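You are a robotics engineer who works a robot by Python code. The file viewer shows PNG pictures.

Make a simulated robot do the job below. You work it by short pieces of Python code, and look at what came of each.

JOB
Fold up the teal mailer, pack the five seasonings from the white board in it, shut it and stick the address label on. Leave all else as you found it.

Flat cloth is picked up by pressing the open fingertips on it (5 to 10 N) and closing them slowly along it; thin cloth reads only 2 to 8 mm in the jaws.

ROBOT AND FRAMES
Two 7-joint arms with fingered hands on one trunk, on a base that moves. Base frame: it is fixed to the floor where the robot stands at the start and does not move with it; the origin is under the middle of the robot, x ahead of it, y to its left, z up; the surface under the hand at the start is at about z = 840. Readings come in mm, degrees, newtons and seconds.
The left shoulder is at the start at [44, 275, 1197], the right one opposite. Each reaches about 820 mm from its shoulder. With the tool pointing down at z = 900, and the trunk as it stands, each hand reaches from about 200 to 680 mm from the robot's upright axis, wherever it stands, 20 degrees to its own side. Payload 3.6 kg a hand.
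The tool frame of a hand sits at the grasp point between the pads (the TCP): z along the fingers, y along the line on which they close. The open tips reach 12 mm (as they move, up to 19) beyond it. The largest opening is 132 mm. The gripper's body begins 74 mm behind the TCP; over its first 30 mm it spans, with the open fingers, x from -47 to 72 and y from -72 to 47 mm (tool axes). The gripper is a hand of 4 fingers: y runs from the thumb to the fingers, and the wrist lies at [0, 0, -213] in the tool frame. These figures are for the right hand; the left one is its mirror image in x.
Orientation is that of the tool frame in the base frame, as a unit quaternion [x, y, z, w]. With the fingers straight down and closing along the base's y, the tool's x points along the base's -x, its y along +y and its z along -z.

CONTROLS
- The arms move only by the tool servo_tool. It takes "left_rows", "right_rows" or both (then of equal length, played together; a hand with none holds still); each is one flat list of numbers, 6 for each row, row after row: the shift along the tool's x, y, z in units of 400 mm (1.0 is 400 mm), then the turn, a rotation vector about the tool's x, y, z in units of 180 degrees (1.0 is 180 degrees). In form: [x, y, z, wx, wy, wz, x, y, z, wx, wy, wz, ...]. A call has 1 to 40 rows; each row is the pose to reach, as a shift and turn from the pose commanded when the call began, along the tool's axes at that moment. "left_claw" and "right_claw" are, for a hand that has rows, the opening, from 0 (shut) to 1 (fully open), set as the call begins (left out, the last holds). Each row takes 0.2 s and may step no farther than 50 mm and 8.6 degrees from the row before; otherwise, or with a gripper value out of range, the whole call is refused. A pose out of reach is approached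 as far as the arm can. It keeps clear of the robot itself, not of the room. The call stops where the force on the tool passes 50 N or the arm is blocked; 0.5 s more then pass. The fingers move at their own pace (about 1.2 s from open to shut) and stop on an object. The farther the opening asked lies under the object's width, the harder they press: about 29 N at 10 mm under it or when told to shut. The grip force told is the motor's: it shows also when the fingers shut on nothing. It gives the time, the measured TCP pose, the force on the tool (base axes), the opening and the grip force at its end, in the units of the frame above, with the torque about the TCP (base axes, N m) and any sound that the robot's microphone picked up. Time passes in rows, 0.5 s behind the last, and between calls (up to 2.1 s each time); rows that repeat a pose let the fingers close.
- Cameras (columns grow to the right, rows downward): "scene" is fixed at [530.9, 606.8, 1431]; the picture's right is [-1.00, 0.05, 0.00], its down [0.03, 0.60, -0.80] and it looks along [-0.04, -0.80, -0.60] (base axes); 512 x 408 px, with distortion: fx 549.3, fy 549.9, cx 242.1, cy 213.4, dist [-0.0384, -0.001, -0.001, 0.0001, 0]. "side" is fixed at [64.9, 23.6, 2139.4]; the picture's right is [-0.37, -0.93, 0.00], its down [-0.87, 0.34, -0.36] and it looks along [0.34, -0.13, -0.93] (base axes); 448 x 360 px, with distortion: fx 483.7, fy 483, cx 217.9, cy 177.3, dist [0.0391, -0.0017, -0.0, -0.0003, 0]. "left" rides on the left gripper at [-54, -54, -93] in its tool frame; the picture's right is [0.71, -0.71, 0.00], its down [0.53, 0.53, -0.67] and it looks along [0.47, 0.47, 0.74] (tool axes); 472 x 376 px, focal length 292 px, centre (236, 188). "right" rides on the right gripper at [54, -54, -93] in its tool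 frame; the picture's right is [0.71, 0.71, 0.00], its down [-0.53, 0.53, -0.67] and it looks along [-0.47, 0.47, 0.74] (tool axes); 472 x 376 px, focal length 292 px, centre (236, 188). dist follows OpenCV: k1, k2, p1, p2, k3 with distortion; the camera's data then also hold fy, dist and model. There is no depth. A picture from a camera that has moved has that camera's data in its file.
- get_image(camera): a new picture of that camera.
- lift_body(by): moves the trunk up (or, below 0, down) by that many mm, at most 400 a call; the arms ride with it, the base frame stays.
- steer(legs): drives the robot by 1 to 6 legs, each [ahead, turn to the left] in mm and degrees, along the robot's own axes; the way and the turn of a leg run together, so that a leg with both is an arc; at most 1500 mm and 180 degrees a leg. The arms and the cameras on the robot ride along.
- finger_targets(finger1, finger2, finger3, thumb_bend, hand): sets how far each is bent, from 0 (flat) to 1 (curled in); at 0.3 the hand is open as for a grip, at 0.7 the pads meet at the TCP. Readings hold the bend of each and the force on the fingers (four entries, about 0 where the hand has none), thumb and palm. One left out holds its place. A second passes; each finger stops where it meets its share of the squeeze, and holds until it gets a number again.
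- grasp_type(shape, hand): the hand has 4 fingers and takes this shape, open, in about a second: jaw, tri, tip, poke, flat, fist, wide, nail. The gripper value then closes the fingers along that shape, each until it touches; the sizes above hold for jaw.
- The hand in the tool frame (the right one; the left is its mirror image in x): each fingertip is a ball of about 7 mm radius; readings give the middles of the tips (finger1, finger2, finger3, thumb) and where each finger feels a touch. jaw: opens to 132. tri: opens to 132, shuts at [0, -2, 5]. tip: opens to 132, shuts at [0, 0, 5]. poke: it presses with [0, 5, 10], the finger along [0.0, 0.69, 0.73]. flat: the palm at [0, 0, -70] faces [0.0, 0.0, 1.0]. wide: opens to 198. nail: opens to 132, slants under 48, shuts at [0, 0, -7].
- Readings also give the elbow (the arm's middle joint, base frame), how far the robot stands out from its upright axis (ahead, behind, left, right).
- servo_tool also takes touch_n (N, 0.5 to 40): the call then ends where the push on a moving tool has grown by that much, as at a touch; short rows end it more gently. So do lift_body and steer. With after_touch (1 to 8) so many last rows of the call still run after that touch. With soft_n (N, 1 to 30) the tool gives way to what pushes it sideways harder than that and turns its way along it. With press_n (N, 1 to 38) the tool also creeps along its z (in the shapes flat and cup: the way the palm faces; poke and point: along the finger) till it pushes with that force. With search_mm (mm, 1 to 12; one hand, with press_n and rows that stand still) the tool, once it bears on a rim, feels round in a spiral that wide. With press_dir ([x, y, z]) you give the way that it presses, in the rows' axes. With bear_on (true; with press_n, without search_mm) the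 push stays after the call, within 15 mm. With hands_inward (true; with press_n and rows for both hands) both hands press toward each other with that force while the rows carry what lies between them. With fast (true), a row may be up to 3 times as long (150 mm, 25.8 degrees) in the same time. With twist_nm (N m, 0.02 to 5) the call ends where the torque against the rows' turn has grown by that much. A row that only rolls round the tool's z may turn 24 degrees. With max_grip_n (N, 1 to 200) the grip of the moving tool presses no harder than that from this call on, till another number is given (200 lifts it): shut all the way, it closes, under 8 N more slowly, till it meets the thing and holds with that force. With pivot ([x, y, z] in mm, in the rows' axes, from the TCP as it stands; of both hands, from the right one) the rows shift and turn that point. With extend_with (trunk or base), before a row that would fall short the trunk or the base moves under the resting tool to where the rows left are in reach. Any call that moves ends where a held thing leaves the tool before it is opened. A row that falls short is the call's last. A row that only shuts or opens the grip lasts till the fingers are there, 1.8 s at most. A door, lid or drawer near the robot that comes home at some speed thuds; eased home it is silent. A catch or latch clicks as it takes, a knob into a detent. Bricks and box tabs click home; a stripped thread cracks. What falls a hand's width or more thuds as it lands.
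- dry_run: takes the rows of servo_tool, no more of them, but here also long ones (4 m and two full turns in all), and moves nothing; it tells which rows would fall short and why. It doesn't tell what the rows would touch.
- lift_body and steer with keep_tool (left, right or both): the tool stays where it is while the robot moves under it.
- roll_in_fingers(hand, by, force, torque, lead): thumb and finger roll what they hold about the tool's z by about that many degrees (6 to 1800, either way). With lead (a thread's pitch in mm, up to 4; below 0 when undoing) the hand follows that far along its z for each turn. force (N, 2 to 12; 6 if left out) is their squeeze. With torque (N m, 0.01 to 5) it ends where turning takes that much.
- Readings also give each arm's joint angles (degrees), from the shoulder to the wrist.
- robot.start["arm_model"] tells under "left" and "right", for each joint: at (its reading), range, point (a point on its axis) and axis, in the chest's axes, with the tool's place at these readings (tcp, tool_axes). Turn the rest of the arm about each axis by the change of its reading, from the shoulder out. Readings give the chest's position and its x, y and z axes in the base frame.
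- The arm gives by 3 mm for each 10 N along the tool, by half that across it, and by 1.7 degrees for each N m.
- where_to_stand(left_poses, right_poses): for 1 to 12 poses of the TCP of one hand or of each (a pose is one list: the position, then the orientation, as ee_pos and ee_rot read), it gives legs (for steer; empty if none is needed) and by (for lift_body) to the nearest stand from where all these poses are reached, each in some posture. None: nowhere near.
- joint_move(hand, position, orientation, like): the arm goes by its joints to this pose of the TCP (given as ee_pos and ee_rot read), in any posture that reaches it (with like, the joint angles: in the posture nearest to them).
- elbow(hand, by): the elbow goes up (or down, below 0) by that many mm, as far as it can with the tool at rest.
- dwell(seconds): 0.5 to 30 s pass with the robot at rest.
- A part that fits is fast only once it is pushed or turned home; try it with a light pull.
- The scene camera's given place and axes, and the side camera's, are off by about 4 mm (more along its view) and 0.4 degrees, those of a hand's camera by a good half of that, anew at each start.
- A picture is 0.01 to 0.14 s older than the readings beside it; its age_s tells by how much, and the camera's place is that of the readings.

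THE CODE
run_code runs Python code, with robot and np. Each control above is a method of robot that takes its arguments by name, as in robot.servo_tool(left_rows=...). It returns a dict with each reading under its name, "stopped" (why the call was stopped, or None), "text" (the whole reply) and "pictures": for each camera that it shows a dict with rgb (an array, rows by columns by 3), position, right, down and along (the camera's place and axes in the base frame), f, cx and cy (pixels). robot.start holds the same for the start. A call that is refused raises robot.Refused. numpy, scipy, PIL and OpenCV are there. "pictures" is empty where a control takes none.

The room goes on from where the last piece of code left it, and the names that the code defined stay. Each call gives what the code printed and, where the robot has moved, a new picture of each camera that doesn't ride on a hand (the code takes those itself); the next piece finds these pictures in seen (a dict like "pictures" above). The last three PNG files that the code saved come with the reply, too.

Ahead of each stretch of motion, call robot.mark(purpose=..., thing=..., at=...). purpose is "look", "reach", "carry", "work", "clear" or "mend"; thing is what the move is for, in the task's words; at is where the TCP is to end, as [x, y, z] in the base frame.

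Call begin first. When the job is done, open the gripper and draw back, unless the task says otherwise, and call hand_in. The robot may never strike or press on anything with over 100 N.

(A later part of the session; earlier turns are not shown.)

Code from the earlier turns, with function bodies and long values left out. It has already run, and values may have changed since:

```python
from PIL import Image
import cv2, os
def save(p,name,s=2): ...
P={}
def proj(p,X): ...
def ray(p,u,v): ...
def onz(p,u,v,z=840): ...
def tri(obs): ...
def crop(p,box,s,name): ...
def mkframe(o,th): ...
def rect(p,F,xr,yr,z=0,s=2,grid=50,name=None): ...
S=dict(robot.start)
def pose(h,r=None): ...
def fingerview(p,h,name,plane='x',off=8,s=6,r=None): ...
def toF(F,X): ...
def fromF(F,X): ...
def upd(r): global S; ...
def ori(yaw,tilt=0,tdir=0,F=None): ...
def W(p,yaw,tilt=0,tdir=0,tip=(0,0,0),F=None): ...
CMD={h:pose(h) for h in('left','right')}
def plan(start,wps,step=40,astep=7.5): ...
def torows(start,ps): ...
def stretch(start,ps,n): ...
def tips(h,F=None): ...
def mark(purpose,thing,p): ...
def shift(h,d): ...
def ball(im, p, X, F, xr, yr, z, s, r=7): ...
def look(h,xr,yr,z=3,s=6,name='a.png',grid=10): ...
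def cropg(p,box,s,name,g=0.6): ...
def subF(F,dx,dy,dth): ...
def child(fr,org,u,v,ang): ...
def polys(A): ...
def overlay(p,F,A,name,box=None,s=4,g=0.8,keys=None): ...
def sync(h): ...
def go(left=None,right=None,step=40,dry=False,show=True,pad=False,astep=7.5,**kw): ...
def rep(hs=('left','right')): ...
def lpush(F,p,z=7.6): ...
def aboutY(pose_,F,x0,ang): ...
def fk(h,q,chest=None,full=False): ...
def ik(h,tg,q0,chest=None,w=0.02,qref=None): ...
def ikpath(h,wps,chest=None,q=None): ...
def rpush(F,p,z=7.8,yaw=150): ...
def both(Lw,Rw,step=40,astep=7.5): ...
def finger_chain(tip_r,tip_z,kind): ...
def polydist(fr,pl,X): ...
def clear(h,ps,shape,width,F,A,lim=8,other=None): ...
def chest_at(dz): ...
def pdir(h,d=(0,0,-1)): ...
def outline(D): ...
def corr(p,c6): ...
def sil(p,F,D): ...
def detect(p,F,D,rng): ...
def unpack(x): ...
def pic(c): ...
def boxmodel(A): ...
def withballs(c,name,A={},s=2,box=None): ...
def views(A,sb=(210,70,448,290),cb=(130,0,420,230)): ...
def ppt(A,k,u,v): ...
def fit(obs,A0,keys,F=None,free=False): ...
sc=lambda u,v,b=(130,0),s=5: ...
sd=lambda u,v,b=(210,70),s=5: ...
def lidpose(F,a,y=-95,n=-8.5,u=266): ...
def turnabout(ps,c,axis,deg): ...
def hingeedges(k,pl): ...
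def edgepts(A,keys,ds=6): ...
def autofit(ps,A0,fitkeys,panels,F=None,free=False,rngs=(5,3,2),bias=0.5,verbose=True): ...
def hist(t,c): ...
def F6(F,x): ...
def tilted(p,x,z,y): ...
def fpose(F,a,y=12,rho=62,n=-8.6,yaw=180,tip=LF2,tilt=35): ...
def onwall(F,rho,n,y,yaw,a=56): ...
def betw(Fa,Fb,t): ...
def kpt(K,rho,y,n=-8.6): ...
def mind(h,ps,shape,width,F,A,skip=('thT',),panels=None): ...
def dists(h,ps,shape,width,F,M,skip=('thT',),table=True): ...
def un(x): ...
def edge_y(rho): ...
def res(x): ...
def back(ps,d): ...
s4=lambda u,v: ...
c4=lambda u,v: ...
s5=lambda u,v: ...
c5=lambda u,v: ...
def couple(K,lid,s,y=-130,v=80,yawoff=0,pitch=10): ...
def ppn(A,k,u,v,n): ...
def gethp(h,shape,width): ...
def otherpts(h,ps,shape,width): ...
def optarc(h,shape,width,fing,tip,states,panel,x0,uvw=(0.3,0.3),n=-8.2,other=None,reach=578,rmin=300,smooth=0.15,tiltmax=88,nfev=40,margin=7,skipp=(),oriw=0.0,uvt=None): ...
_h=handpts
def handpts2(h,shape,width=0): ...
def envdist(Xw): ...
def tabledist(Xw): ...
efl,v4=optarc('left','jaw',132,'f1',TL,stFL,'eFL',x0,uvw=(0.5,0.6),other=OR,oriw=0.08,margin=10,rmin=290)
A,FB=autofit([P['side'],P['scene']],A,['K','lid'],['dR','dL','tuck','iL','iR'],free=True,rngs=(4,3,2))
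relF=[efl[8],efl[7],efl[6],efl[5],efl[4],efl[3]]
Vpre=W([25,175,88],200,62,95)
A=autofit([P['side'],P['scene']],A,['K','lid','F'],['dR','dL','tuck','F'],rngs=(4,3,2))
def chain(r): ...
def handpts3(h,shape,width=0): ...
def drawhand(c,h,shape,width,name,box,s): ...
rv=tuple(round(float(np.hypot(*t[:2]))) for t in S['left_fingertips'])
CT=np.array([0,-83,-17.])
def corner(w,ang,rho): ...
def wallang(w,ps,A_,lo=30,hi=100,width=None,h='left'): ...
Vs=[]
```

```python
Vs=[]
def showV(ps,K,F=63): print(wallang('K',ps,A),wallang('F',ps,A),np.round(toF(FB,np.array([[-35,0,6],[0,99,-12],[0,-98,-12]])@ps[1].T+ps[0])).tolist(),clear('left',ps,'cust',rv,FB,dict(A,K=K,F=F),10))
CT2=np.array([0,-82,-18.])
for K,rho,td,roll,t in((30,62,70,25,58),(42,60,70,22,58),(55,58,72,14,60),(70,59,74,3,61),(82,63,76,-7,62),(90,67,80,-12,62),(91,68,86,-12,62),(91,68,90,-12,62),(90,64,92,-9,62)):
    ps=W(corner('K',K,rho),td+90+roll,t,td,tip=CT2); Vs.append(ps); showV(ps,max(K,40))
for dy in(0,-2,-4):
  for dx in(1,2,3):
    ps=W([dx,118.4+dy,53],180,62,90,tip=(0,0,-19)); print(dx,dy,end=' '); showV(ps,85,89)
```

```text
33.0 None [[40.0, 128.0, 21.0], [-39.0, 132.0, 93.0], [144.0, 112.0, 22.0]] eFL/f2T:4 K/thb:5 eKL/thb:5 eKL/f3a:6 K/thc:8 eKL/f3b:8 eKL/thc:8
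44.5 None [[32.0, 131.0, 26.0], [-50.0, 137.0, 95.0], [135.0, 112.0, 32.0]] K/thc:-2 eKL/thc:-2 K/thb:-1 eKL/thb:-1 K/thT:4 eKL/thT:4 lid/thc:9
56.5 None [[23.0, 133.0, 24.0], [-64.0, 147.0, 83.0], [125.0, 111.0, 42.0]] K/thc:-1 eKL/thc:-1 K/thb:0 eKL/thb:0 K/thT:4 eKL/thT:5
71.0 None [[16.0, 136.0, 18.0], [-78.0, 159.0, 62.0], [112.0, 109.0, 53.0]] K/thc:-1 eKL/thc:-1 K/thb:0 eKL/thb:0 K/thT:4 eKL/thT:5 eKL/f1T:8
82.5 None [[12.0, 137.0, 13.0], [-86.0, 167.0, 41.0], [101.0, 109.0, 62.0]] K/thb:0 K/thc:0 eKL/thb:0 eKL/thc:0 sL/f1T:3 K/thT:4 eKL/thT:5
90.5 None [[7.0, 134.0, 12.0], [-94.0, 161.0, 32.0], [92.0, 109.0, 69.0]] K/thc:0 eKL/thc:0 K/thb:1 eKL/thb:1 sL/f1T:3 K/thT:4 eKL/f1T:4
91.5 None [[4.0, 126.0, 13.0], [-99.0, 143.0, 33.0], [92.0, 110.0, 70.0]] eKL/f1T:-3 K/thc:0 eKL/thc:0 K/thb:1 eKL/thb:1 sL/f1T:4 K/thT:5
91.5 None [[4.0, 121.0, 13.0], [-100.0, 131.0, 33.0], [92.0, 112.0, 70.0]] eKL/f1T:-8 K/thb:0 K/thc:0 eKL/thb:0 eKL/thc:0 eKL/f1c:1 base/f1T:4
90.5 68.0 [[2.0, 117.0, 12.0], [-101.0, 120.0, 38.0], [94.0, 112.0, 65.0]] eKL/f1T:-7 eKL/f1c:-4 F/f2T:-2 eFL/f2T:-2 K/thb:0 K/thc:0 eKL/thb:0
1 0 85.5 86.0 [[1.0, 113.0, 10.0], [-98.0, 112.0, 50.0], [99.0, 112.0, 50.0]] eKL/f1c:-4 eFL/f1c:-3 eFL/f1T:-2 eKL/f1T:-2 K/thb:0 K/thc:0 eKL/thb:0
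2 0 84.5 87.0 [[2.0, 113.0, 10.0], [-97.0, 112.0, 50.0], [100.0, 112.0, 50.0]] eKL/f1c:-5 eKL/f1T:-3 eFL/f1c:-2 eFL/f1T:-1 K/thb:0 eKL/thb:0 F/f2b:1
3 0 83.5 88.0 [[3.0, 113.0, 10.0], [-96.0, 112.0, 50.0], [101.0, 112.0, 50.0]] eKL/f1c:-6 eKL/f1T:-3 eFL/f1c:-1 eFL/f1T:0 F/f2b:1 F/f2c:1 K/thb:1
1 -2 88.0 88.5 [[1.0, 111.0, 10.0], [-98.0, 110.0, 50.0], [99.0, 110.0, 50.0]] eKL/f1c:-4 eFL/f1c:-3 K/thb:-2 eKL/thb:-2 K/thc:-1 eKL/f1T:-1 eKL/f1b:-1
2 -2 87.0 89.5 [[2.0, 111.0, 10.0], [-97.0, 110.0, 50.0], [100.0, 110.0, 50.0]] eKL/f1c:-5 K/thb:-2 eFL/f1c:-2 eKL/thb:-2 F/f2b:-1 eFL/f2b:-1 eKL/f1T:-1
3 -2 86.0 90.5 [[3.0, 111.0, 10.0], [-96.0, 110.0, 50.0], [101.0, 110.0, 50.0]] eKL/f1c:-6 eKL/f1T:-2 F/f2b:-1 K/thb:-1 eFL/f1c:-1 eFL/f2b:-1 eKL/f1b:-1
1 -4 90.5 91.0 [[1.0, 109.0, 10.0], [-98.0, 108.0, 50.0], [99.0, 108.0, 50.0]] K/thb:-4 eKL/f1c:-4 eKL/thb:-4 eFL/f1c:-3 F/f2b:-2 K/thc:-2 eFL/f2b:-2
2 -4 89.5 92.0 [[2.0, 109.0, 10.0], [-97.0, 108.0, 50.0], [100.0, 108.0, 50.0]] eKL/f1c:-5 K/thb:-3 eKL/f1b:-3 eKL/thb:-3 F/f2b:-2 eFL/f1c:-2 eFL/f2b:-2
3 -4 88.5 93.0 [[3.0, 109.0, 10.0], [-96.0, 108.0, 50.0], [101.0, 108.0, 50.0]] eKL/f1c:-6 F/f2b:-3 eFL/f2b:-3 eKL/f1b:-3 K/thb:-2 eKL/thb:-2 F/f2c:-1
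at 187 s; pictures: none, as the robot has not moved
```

```python
sync('left')
Vs[0]=W(corner('K',32,62),70+90+26,58,70,tip=CT2)
vpre=(Vs[0][0]+FB[1]@[0,32,3],Vs[0][1])
for p_ in plan(CMD['left'],[vpre,Vs[0]],10): print(clear('left',p_,'cust',rv,FB,A,10))
go(left=[vpre]+Vs,dry=True)
mark('work','teal mailer: bring the back wall upright',Vs[6][0])
go(left=[vpre+(25,),Vs[0]+(16,)]+Vs[1:7],step=14)
A.update(K=90)
pic('side');pic('scene');pic('left')
A=autofit([P['side'],P['scene']],A,['K','lid'],['dR','dL','tuck'],rngs=(8,5,3,2))
withballs('side','a.png',A,6,(190,130,400,300)); withballs('scene','b.png',A,5,(220,0,460,260)); withballs('left','c.png',A)
```

```text
eKL/f3T:10
eKL/f3T:2 eKL/f3c:6
eKL/f3T:-1 eKL/f3c:-1 eKL/f3b:1
eKL/f3b:1 eKL/f3c:2 eKL/f3T:5
eKL/f3b:3 eKL/f3c:8 eKL/f3a:9
eKL/f3b:6 eKL/f3a:8 K/thb:10 eKL/thb:10
K/thb:4 eKL/thb:4 eFL/f2T:5 K/thc:6 eKL/thc:6 eKL/f3a:9
14 rows every row is in reach []
t 189.8 stopped None
left tcpB [ -1.9 117.4  46.8] F_B [0.  0.9 1.4] w 93.8 ff [1.4, 0.1, 0.0, 0.0, 0.7, 0.0] err [2.  1.3 0.9] roterr [0.  0.1 0.2]
   tips [[5.7, 128.2, 15.3], [-98.1, 144.4, 34.8], [-10.8, 95.0, 78.1], [98.3, 114.2, 72.0]] q [46.1, 36.7, -64.4, 77.6, -55.4, 40.9, -3.0]
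  >> left_touch: [[-53.5, 1.7, -5.2], -, -, [3.1, -89.1, -20.2]]
{'K': 84.6, 'lid': 0.7} [] [83, 64] rms 0.65
at 190 s; pictures: scene, side, a.png, b.png, c.png
```

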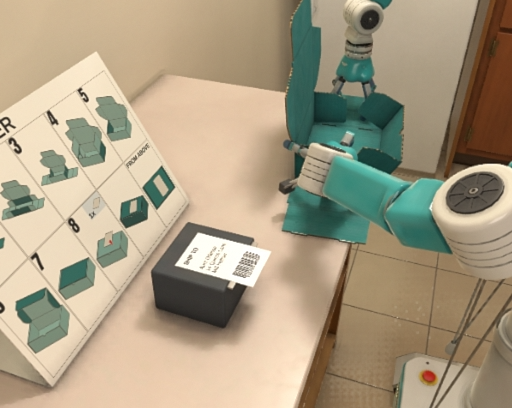

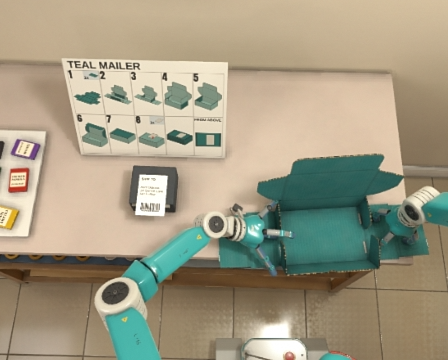

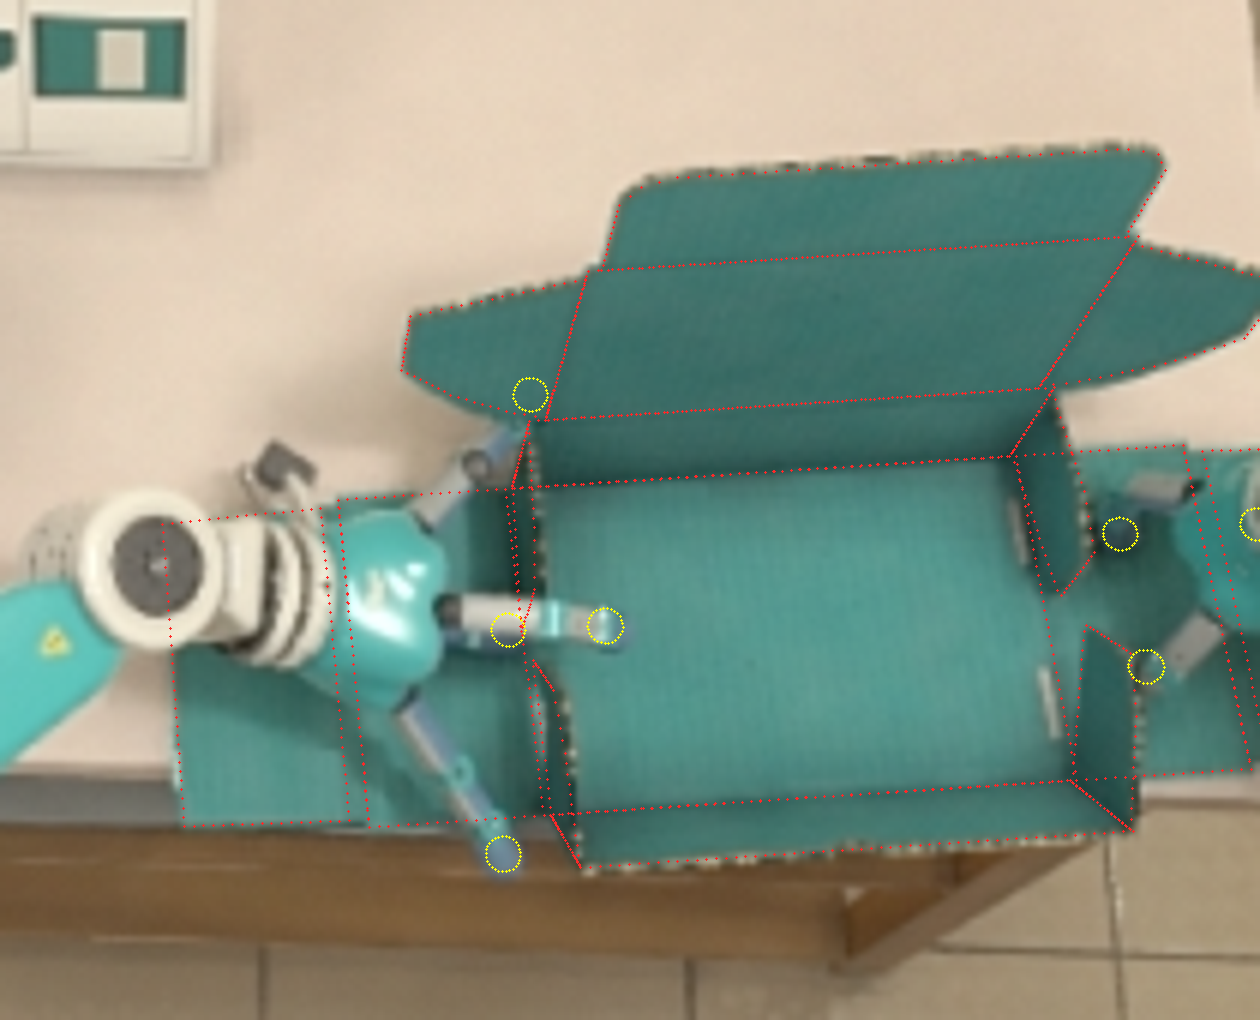

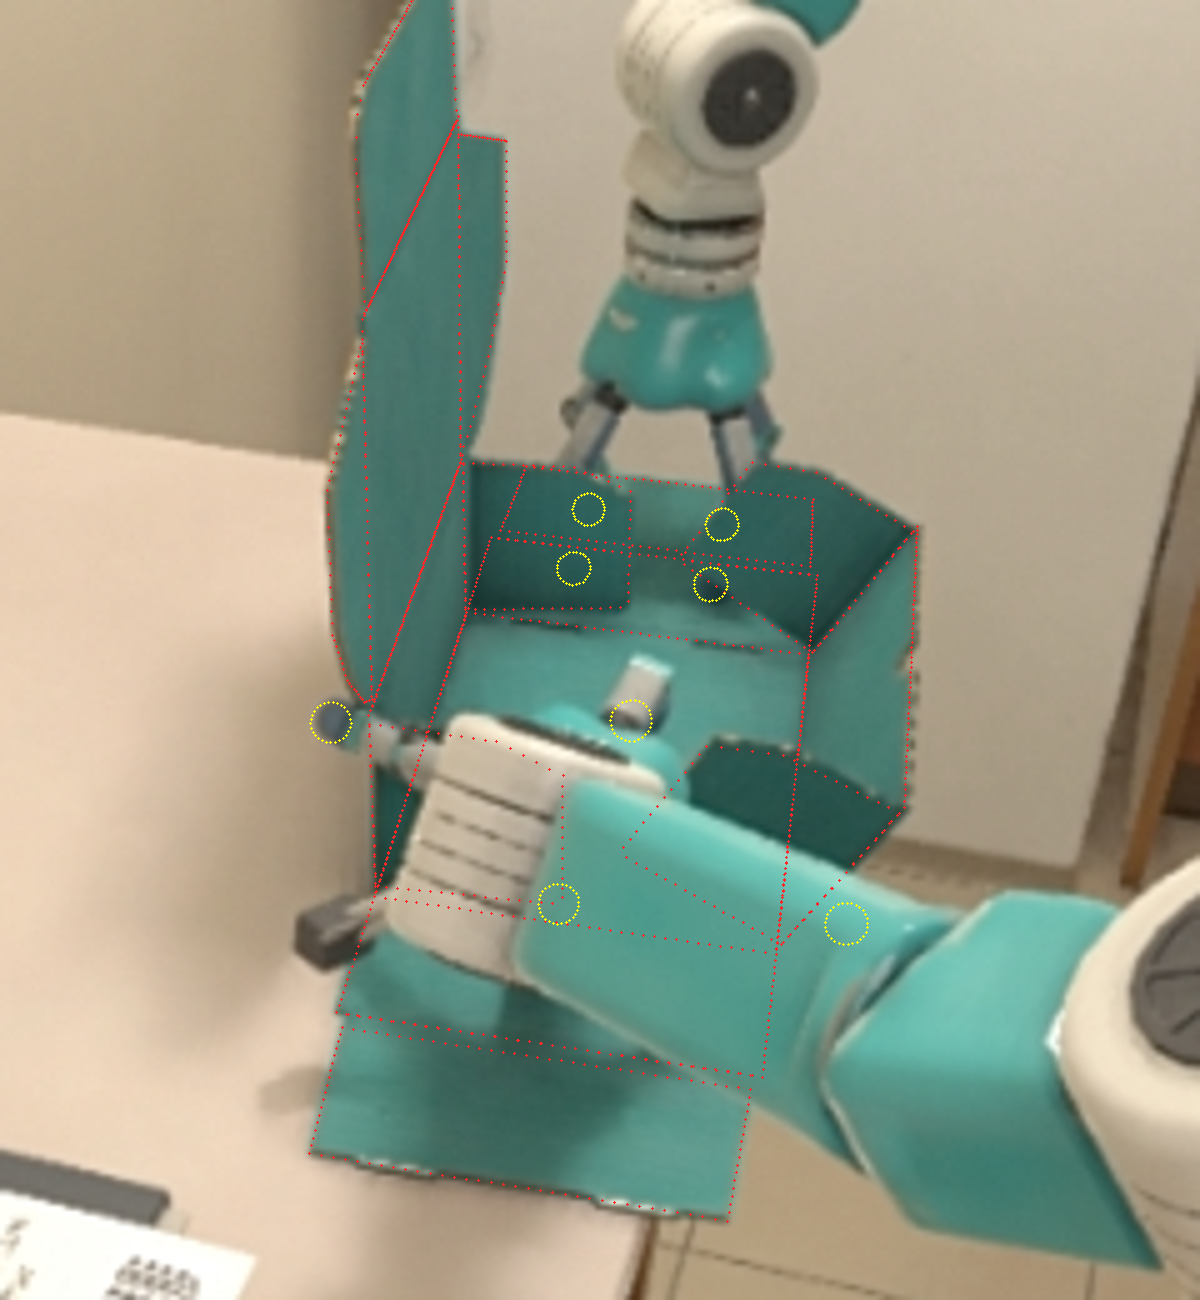

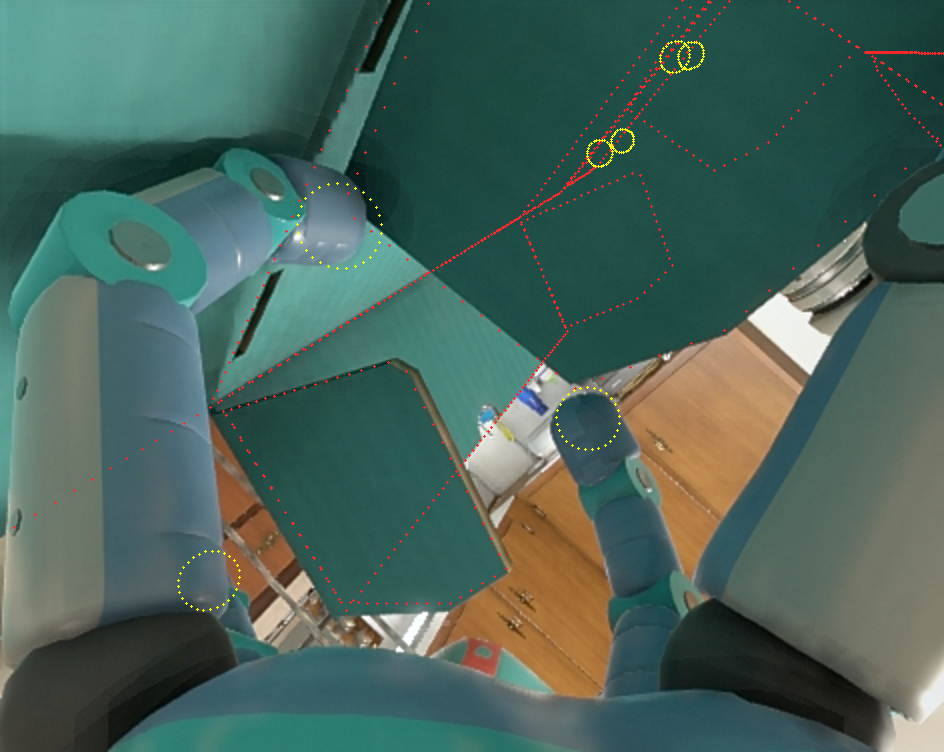

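```python
def sh_(ps,d): return (ps[0]+FB[1]@np.array(d,float),ps[1])
c1=sh_(W(corner('K',91,68),90+90-12,62,90,tip=CT2),[-5,0,0.5]); c2=sh_(W(corner('K',91,68),95+90-12,62,95,tip=CT2),[-5,-1,0.5]); c3=sh_(W(corner('K',89,62),93+90-7,62,93,tip=CT2),[-3,-2,1])
Vfin=W([2,118.4-3,55],180,62,90,tip=(0,0,-19))
for ps in(c1,c2,c3,Vfin): showV(ps,88,80)
mark('work','teal mailer: hold front and back walls upright',Vfin[0])
go(left=[c1,c2,c3,Vfin],step=6,astep=3.5)
A.update(K=85,F=87)
pic('side');pic('scene');pic('left')
A=autofit([P['side'],P['scene']],A,['K','lid','F'],['dR','dL','tuck','F'],rngs=(5,3,2))
withballs('side','a.png',A,6,(220,150,430,290)); withballs('scene','b.png',A,6,(250,50,440,250)); withballs('left','c.png',A)
```

```text
95.5 None [[-1.0, 121.0, 13.0], [-105.0, 131.0, 34.0], [87.0, 112.0, 70.0]] K/thc:-6 eKL/thc:-6 K/thT:-4 eKL/f1T:-3 eKL/thT:-3 eFL/f1T:-1 eKL/thb:0
96.5 70.0 [[-1.0, 114.0, 13.0], [-106.0, 114.0, 34.0], [88.0, 112.0, 70.0]] K/thc:-7 eKL/thc:-7 K/thT:-3 eKL/thT:-3 eFL/f1c:-2 eKL/f1T:-2 eKL/f1c:-2
94.0 78.5 [[-1.0, 112.0, 14.0], [-104.0, 112.0, 42.0], [92.0, 111.0, 63.0]] K/thc:-4 eKL/thc:-4 eKL/f1c:-3 eFL/f1c:-2 eKL/thb:-2 K/thb:-1 eKL/f1T:-1
88.5 90.5 [[2.0, 110.0, 12.0], [-97.0, 109.0, 52.0], [100.0, 109.0, 52.0]] F/f2c:-6 eFL/f2c:-6 eKL/f1c:-5 eFL/f2b:-3 eKL/f1b:-2 F/f2T:-1 F/f2b:-1
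t 191.9 stopped None
left tcpB [  1.6 100.   47.2] F_B [-2.4  5.2  0.5] w 86.7 ff [4.4, 4.1, 0.0, 0.1, 0.0, 0.0] err [-0.4  1.4  1.1] roterr [ 0.1 -0.3 -0.5]
   tips [[2.7, 111.1, 16.3], [-98.8, 113.3, 53.0], [1.8, 76.8, 79.1], [96.7, 109.3, 53.0]] q [48.1, 36.1, -68.1, 78.7, -54.9, 34.4, 11.6]
  >> left_touch: [[-51.6, 0.3, -5.3], [3.0, 85.4, -21.3], -, -]
{'K': 86.0, 'lid': -0.1, 'F': 82.2} [] [83, 97] rms 0.57
at 192 s; pictures: scene, side, a.png, b.png, c.png
```

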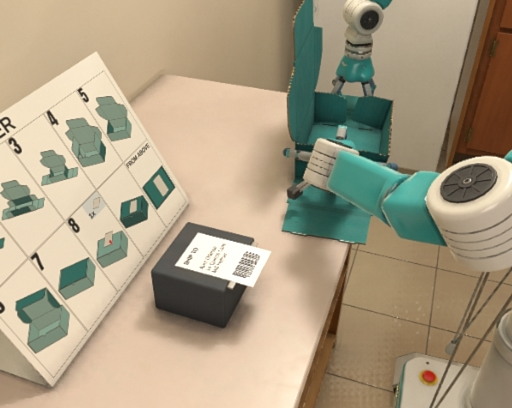

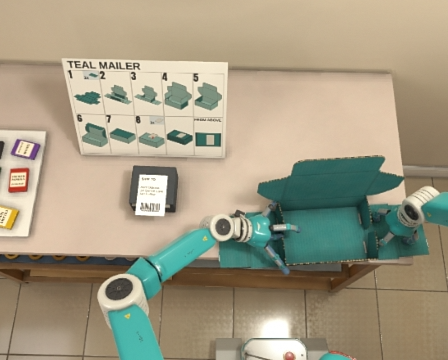

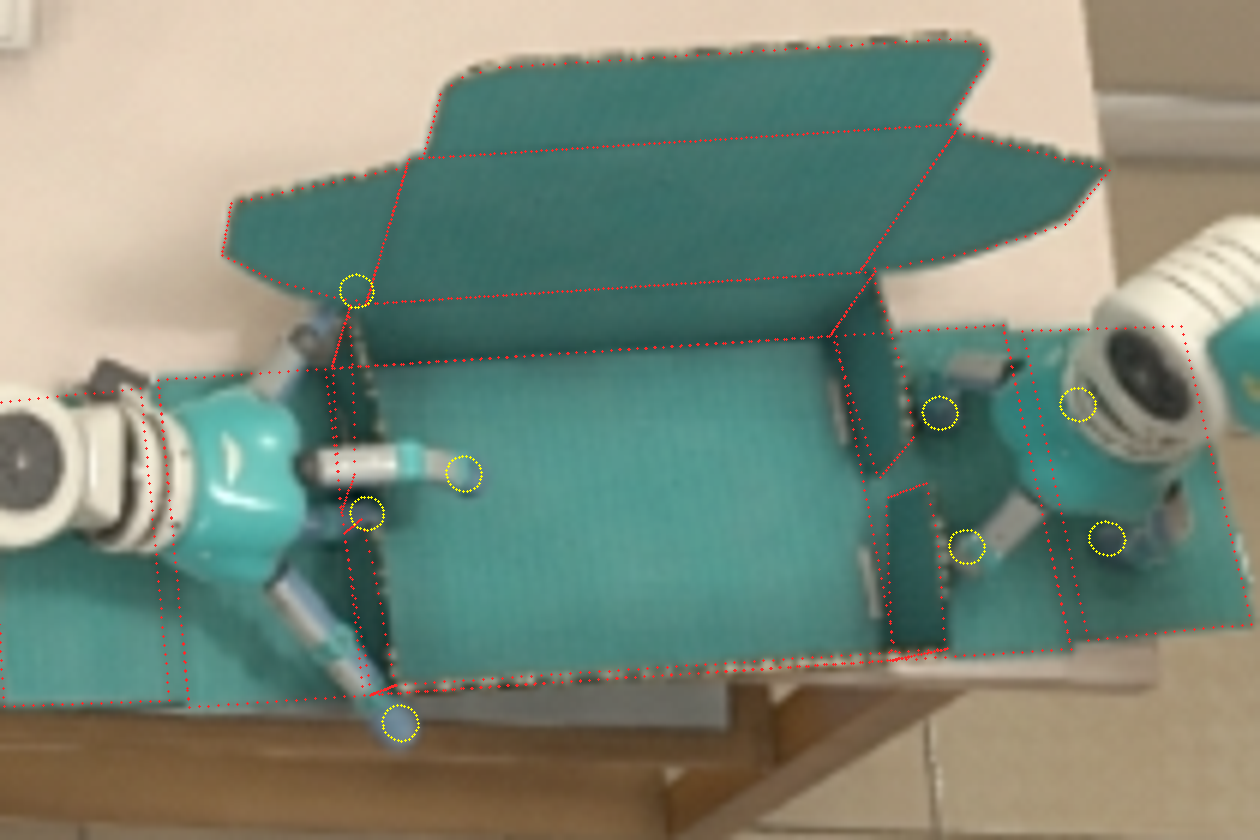

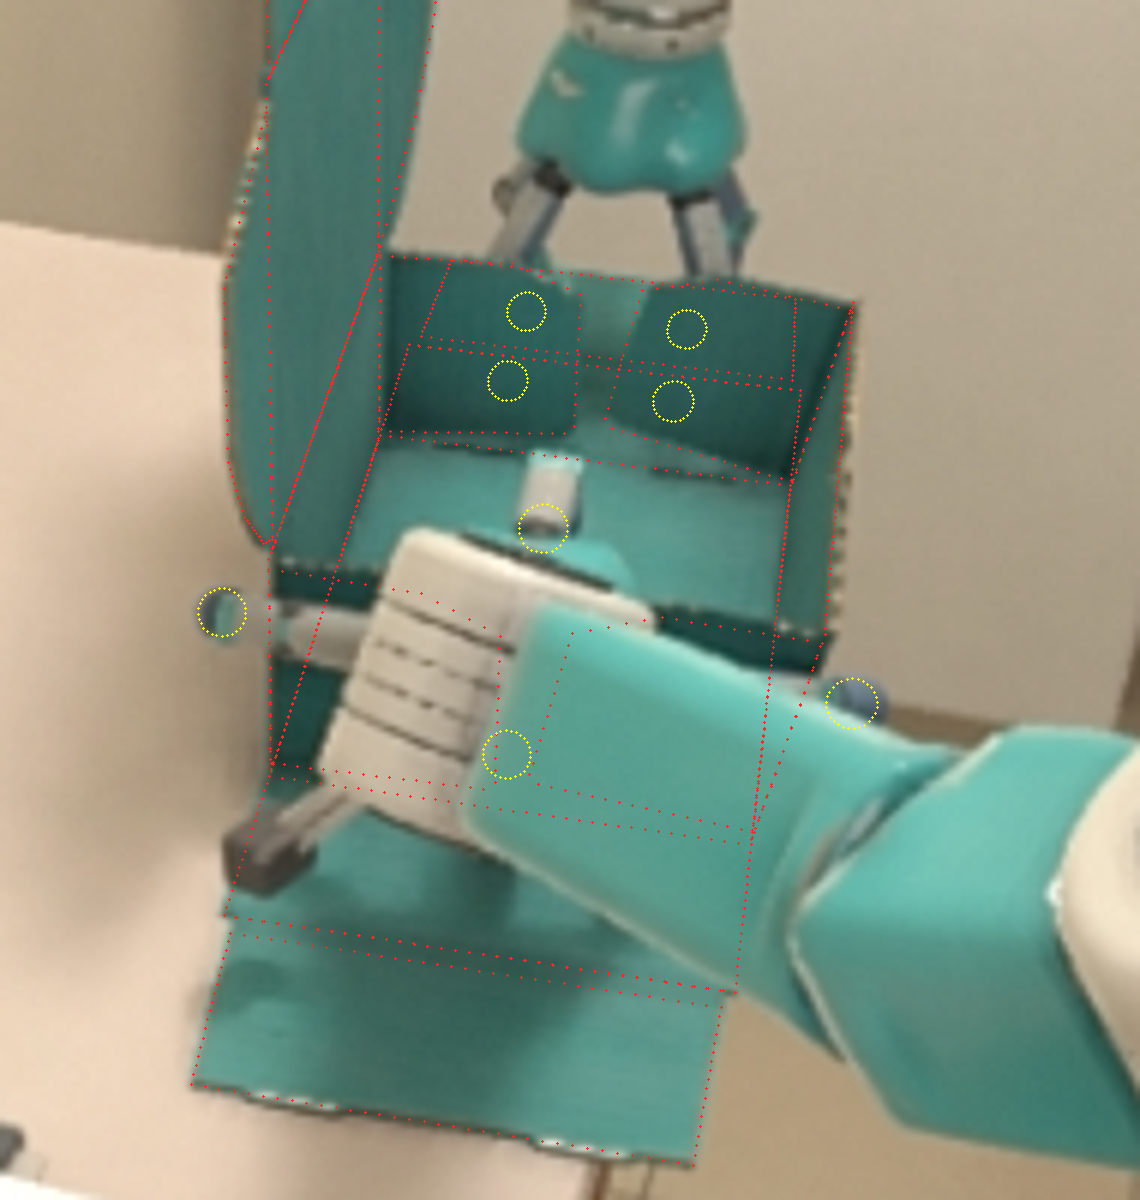

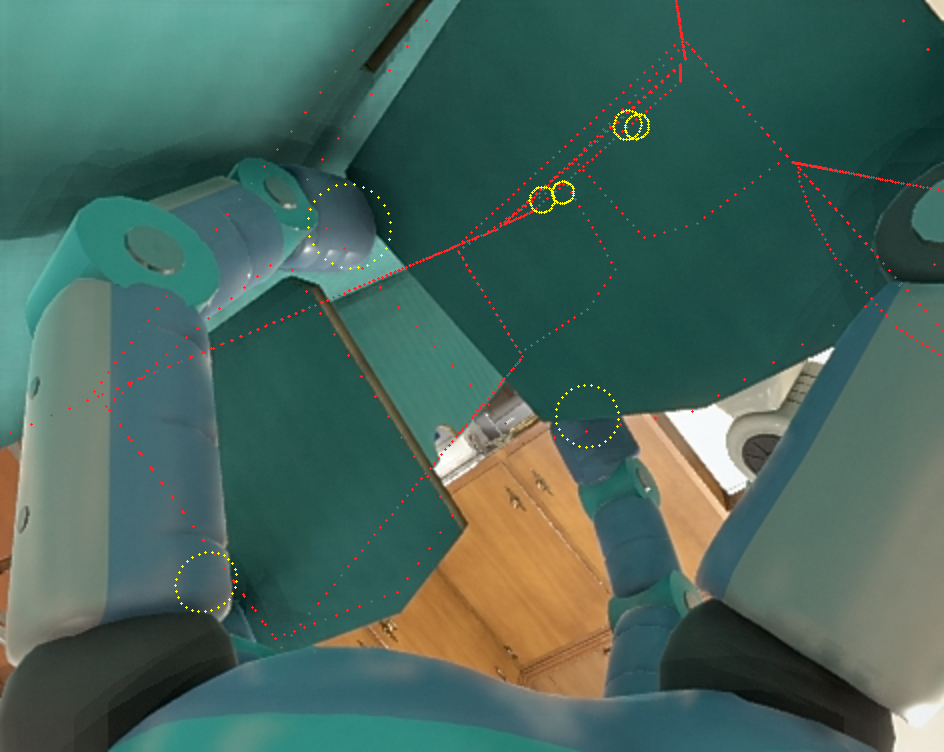

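```python
upd(robot.finger_targets(hand='left',finger2=0.07)); rep(['left']); print(S['left_bend'])
A.update(F=88,eFL=97,eKL=97)
pic('side');pic('scene');pic('left')
A,FB=autofit([P['side'],P['scene']],A,['K','lid','F'],['dR','dL','tuck','F','iL','iR'],free=True,rngs=(3,2,2))
withballs('side','a.png',A,6,(220,150,430,290)); withballs('scene','b.png',A,6,(250,50,440,250)); withballs('left','c.png',A)
```

```text
t 192.9 stopped None
left tcpB [ 0.5 98.5 46.5] F_B [-1.6  2.4  3. ] w 91.0 ff [6.5, 4.0, 0.0, 0.0, 0.0, 0.0] err [-1.5 -0.1  0.4] roterr [-0.3 -0.4 -0.6]
   tips [[1.0, 110.6, 12.7], [-99.9, 111.9, 52.0], [0.6, 75.5, 78.6], [98.3, 108.5, 52.3]] q [48.1, 35.9, -68.0, 78.7, -54.7, 34.5, 11.5]
  >> left_touch: [[-53.6, -0.2, -6.2], [2.0, 83.5, -23.8], -, -]
[0.52, 0.0, 0.5, 0.03]
{'K': 87.0, 'lid': 0.0, 'F': 84.0} [0.7 0.  0.2] [118, 155] rms 0.48
at 193 s; pictures: scene, side, a.png, b.png, c.png
```

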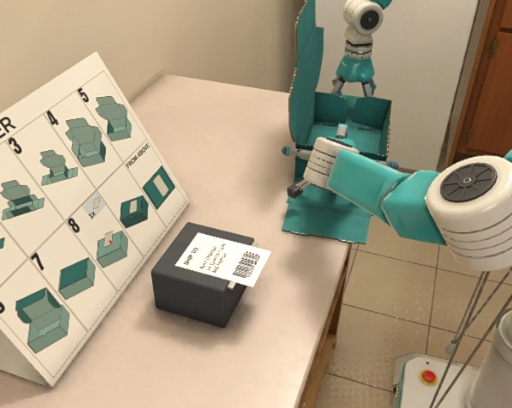

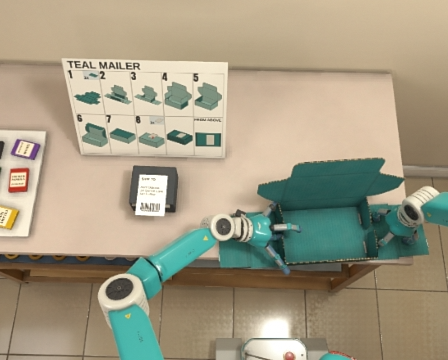

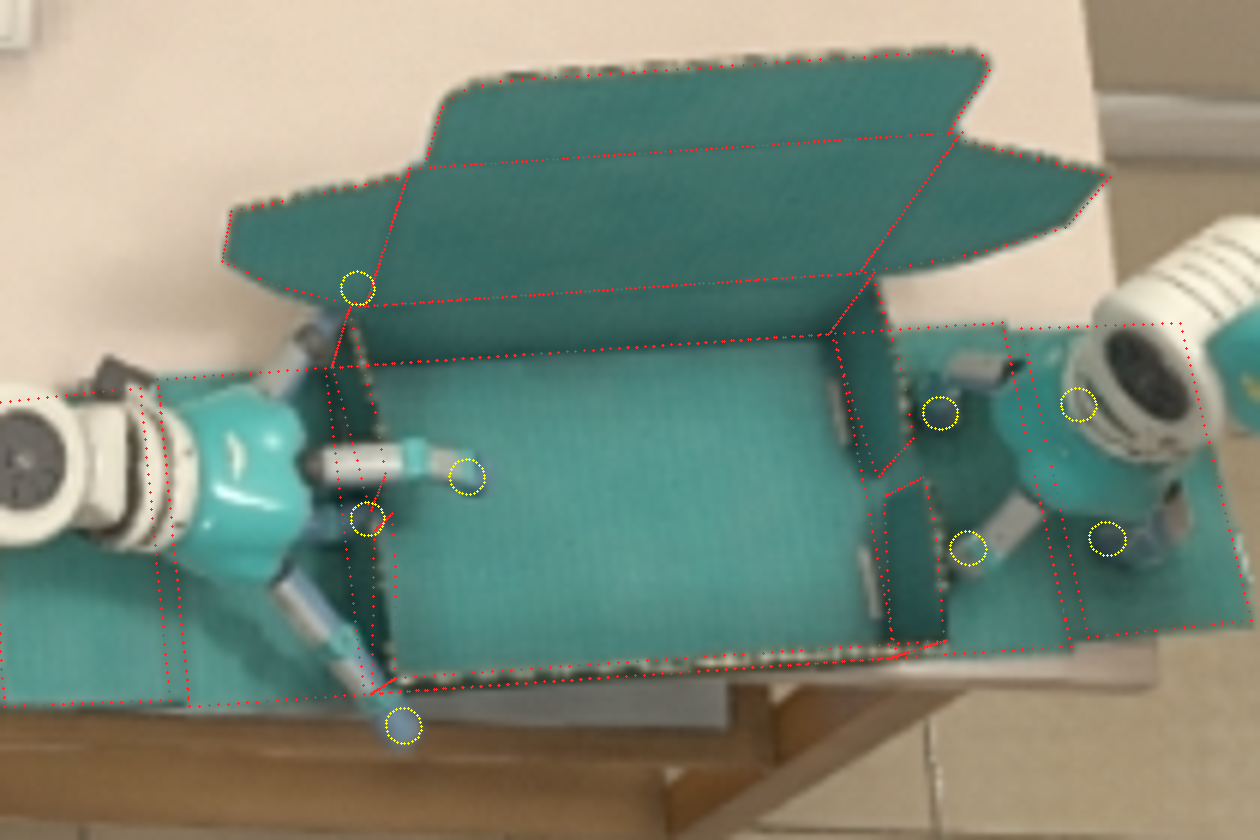

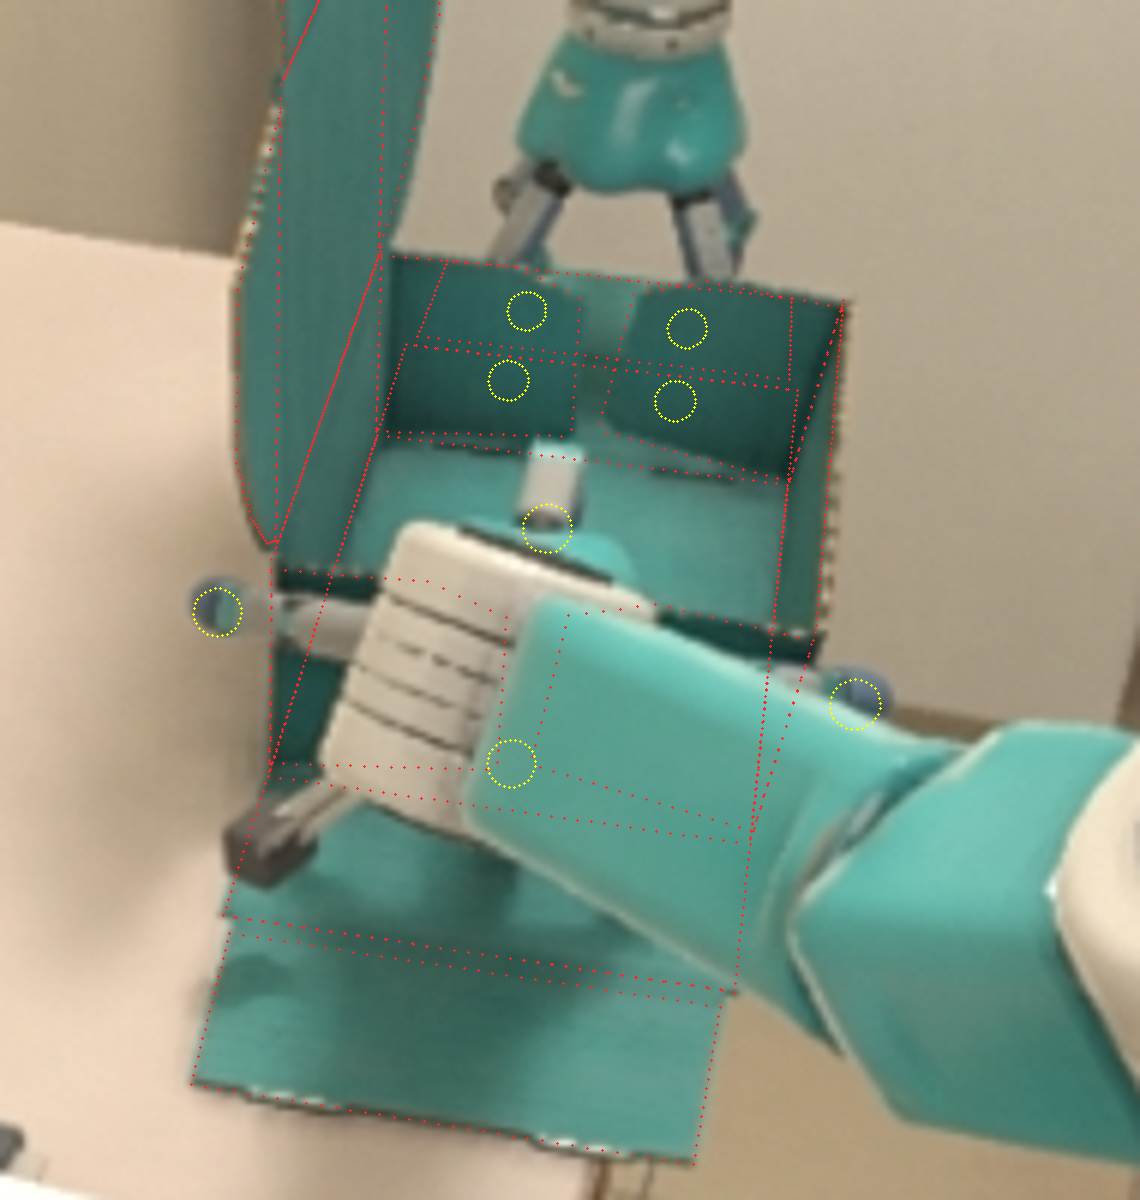

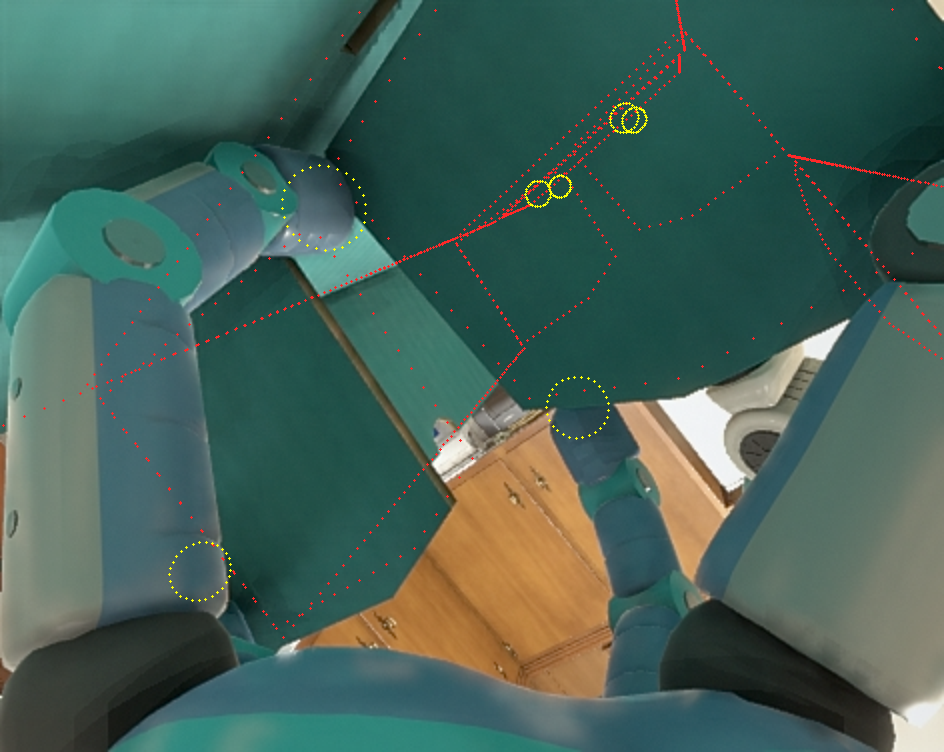

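```python
go(left=[shift('left',[4,0,0])],step=2)
pic('side');pic('scene');pic('left')
A,FB=autofit([P['side'],P['scene']],A,['K','lid','F'],['dR','dL','tuck','F','iL','iR'],free=True,rngs=(3,2,2))
withballs('side','a.png',A,6,(220,150,430,290)); withballs('scene','b.png',A,6,(250,50,440,250)); pic('right'); withballs('right','c.png',A)
```

```text
t 193.8 stopped None
left tcpB [ 4.1 98.8 48.2] F_B [-4.   3.6  5. ] w 91.0 ff [6.2, 4.1, 0.0, 0.0, 0.1, 0.0] err [-1.4  0.2  2.1] roterr [-0.  -0.1 -0.6]
   tips [[4.4, 111.1, 14.5], [-96.2, 112.5, 54.4], [4.4, 75.7, 80.2], [102.0, 108.5, 53.4]] q [48.5, 35.5, -67.8, 77.5, -54.4, 35.3, 11.3]
  >> left_touch: [[-54.0, 0.0, -5.6], [2.1, 83.7, -22.9], -, -]
{'K': 89.6, 'lid': -12.9, 'F': 86.9} [ 0.8 -0.1 -0.6] [50, 101] rms 0.39
at 194 s; pictures: scene, side, a.png, b.png, c.png
```

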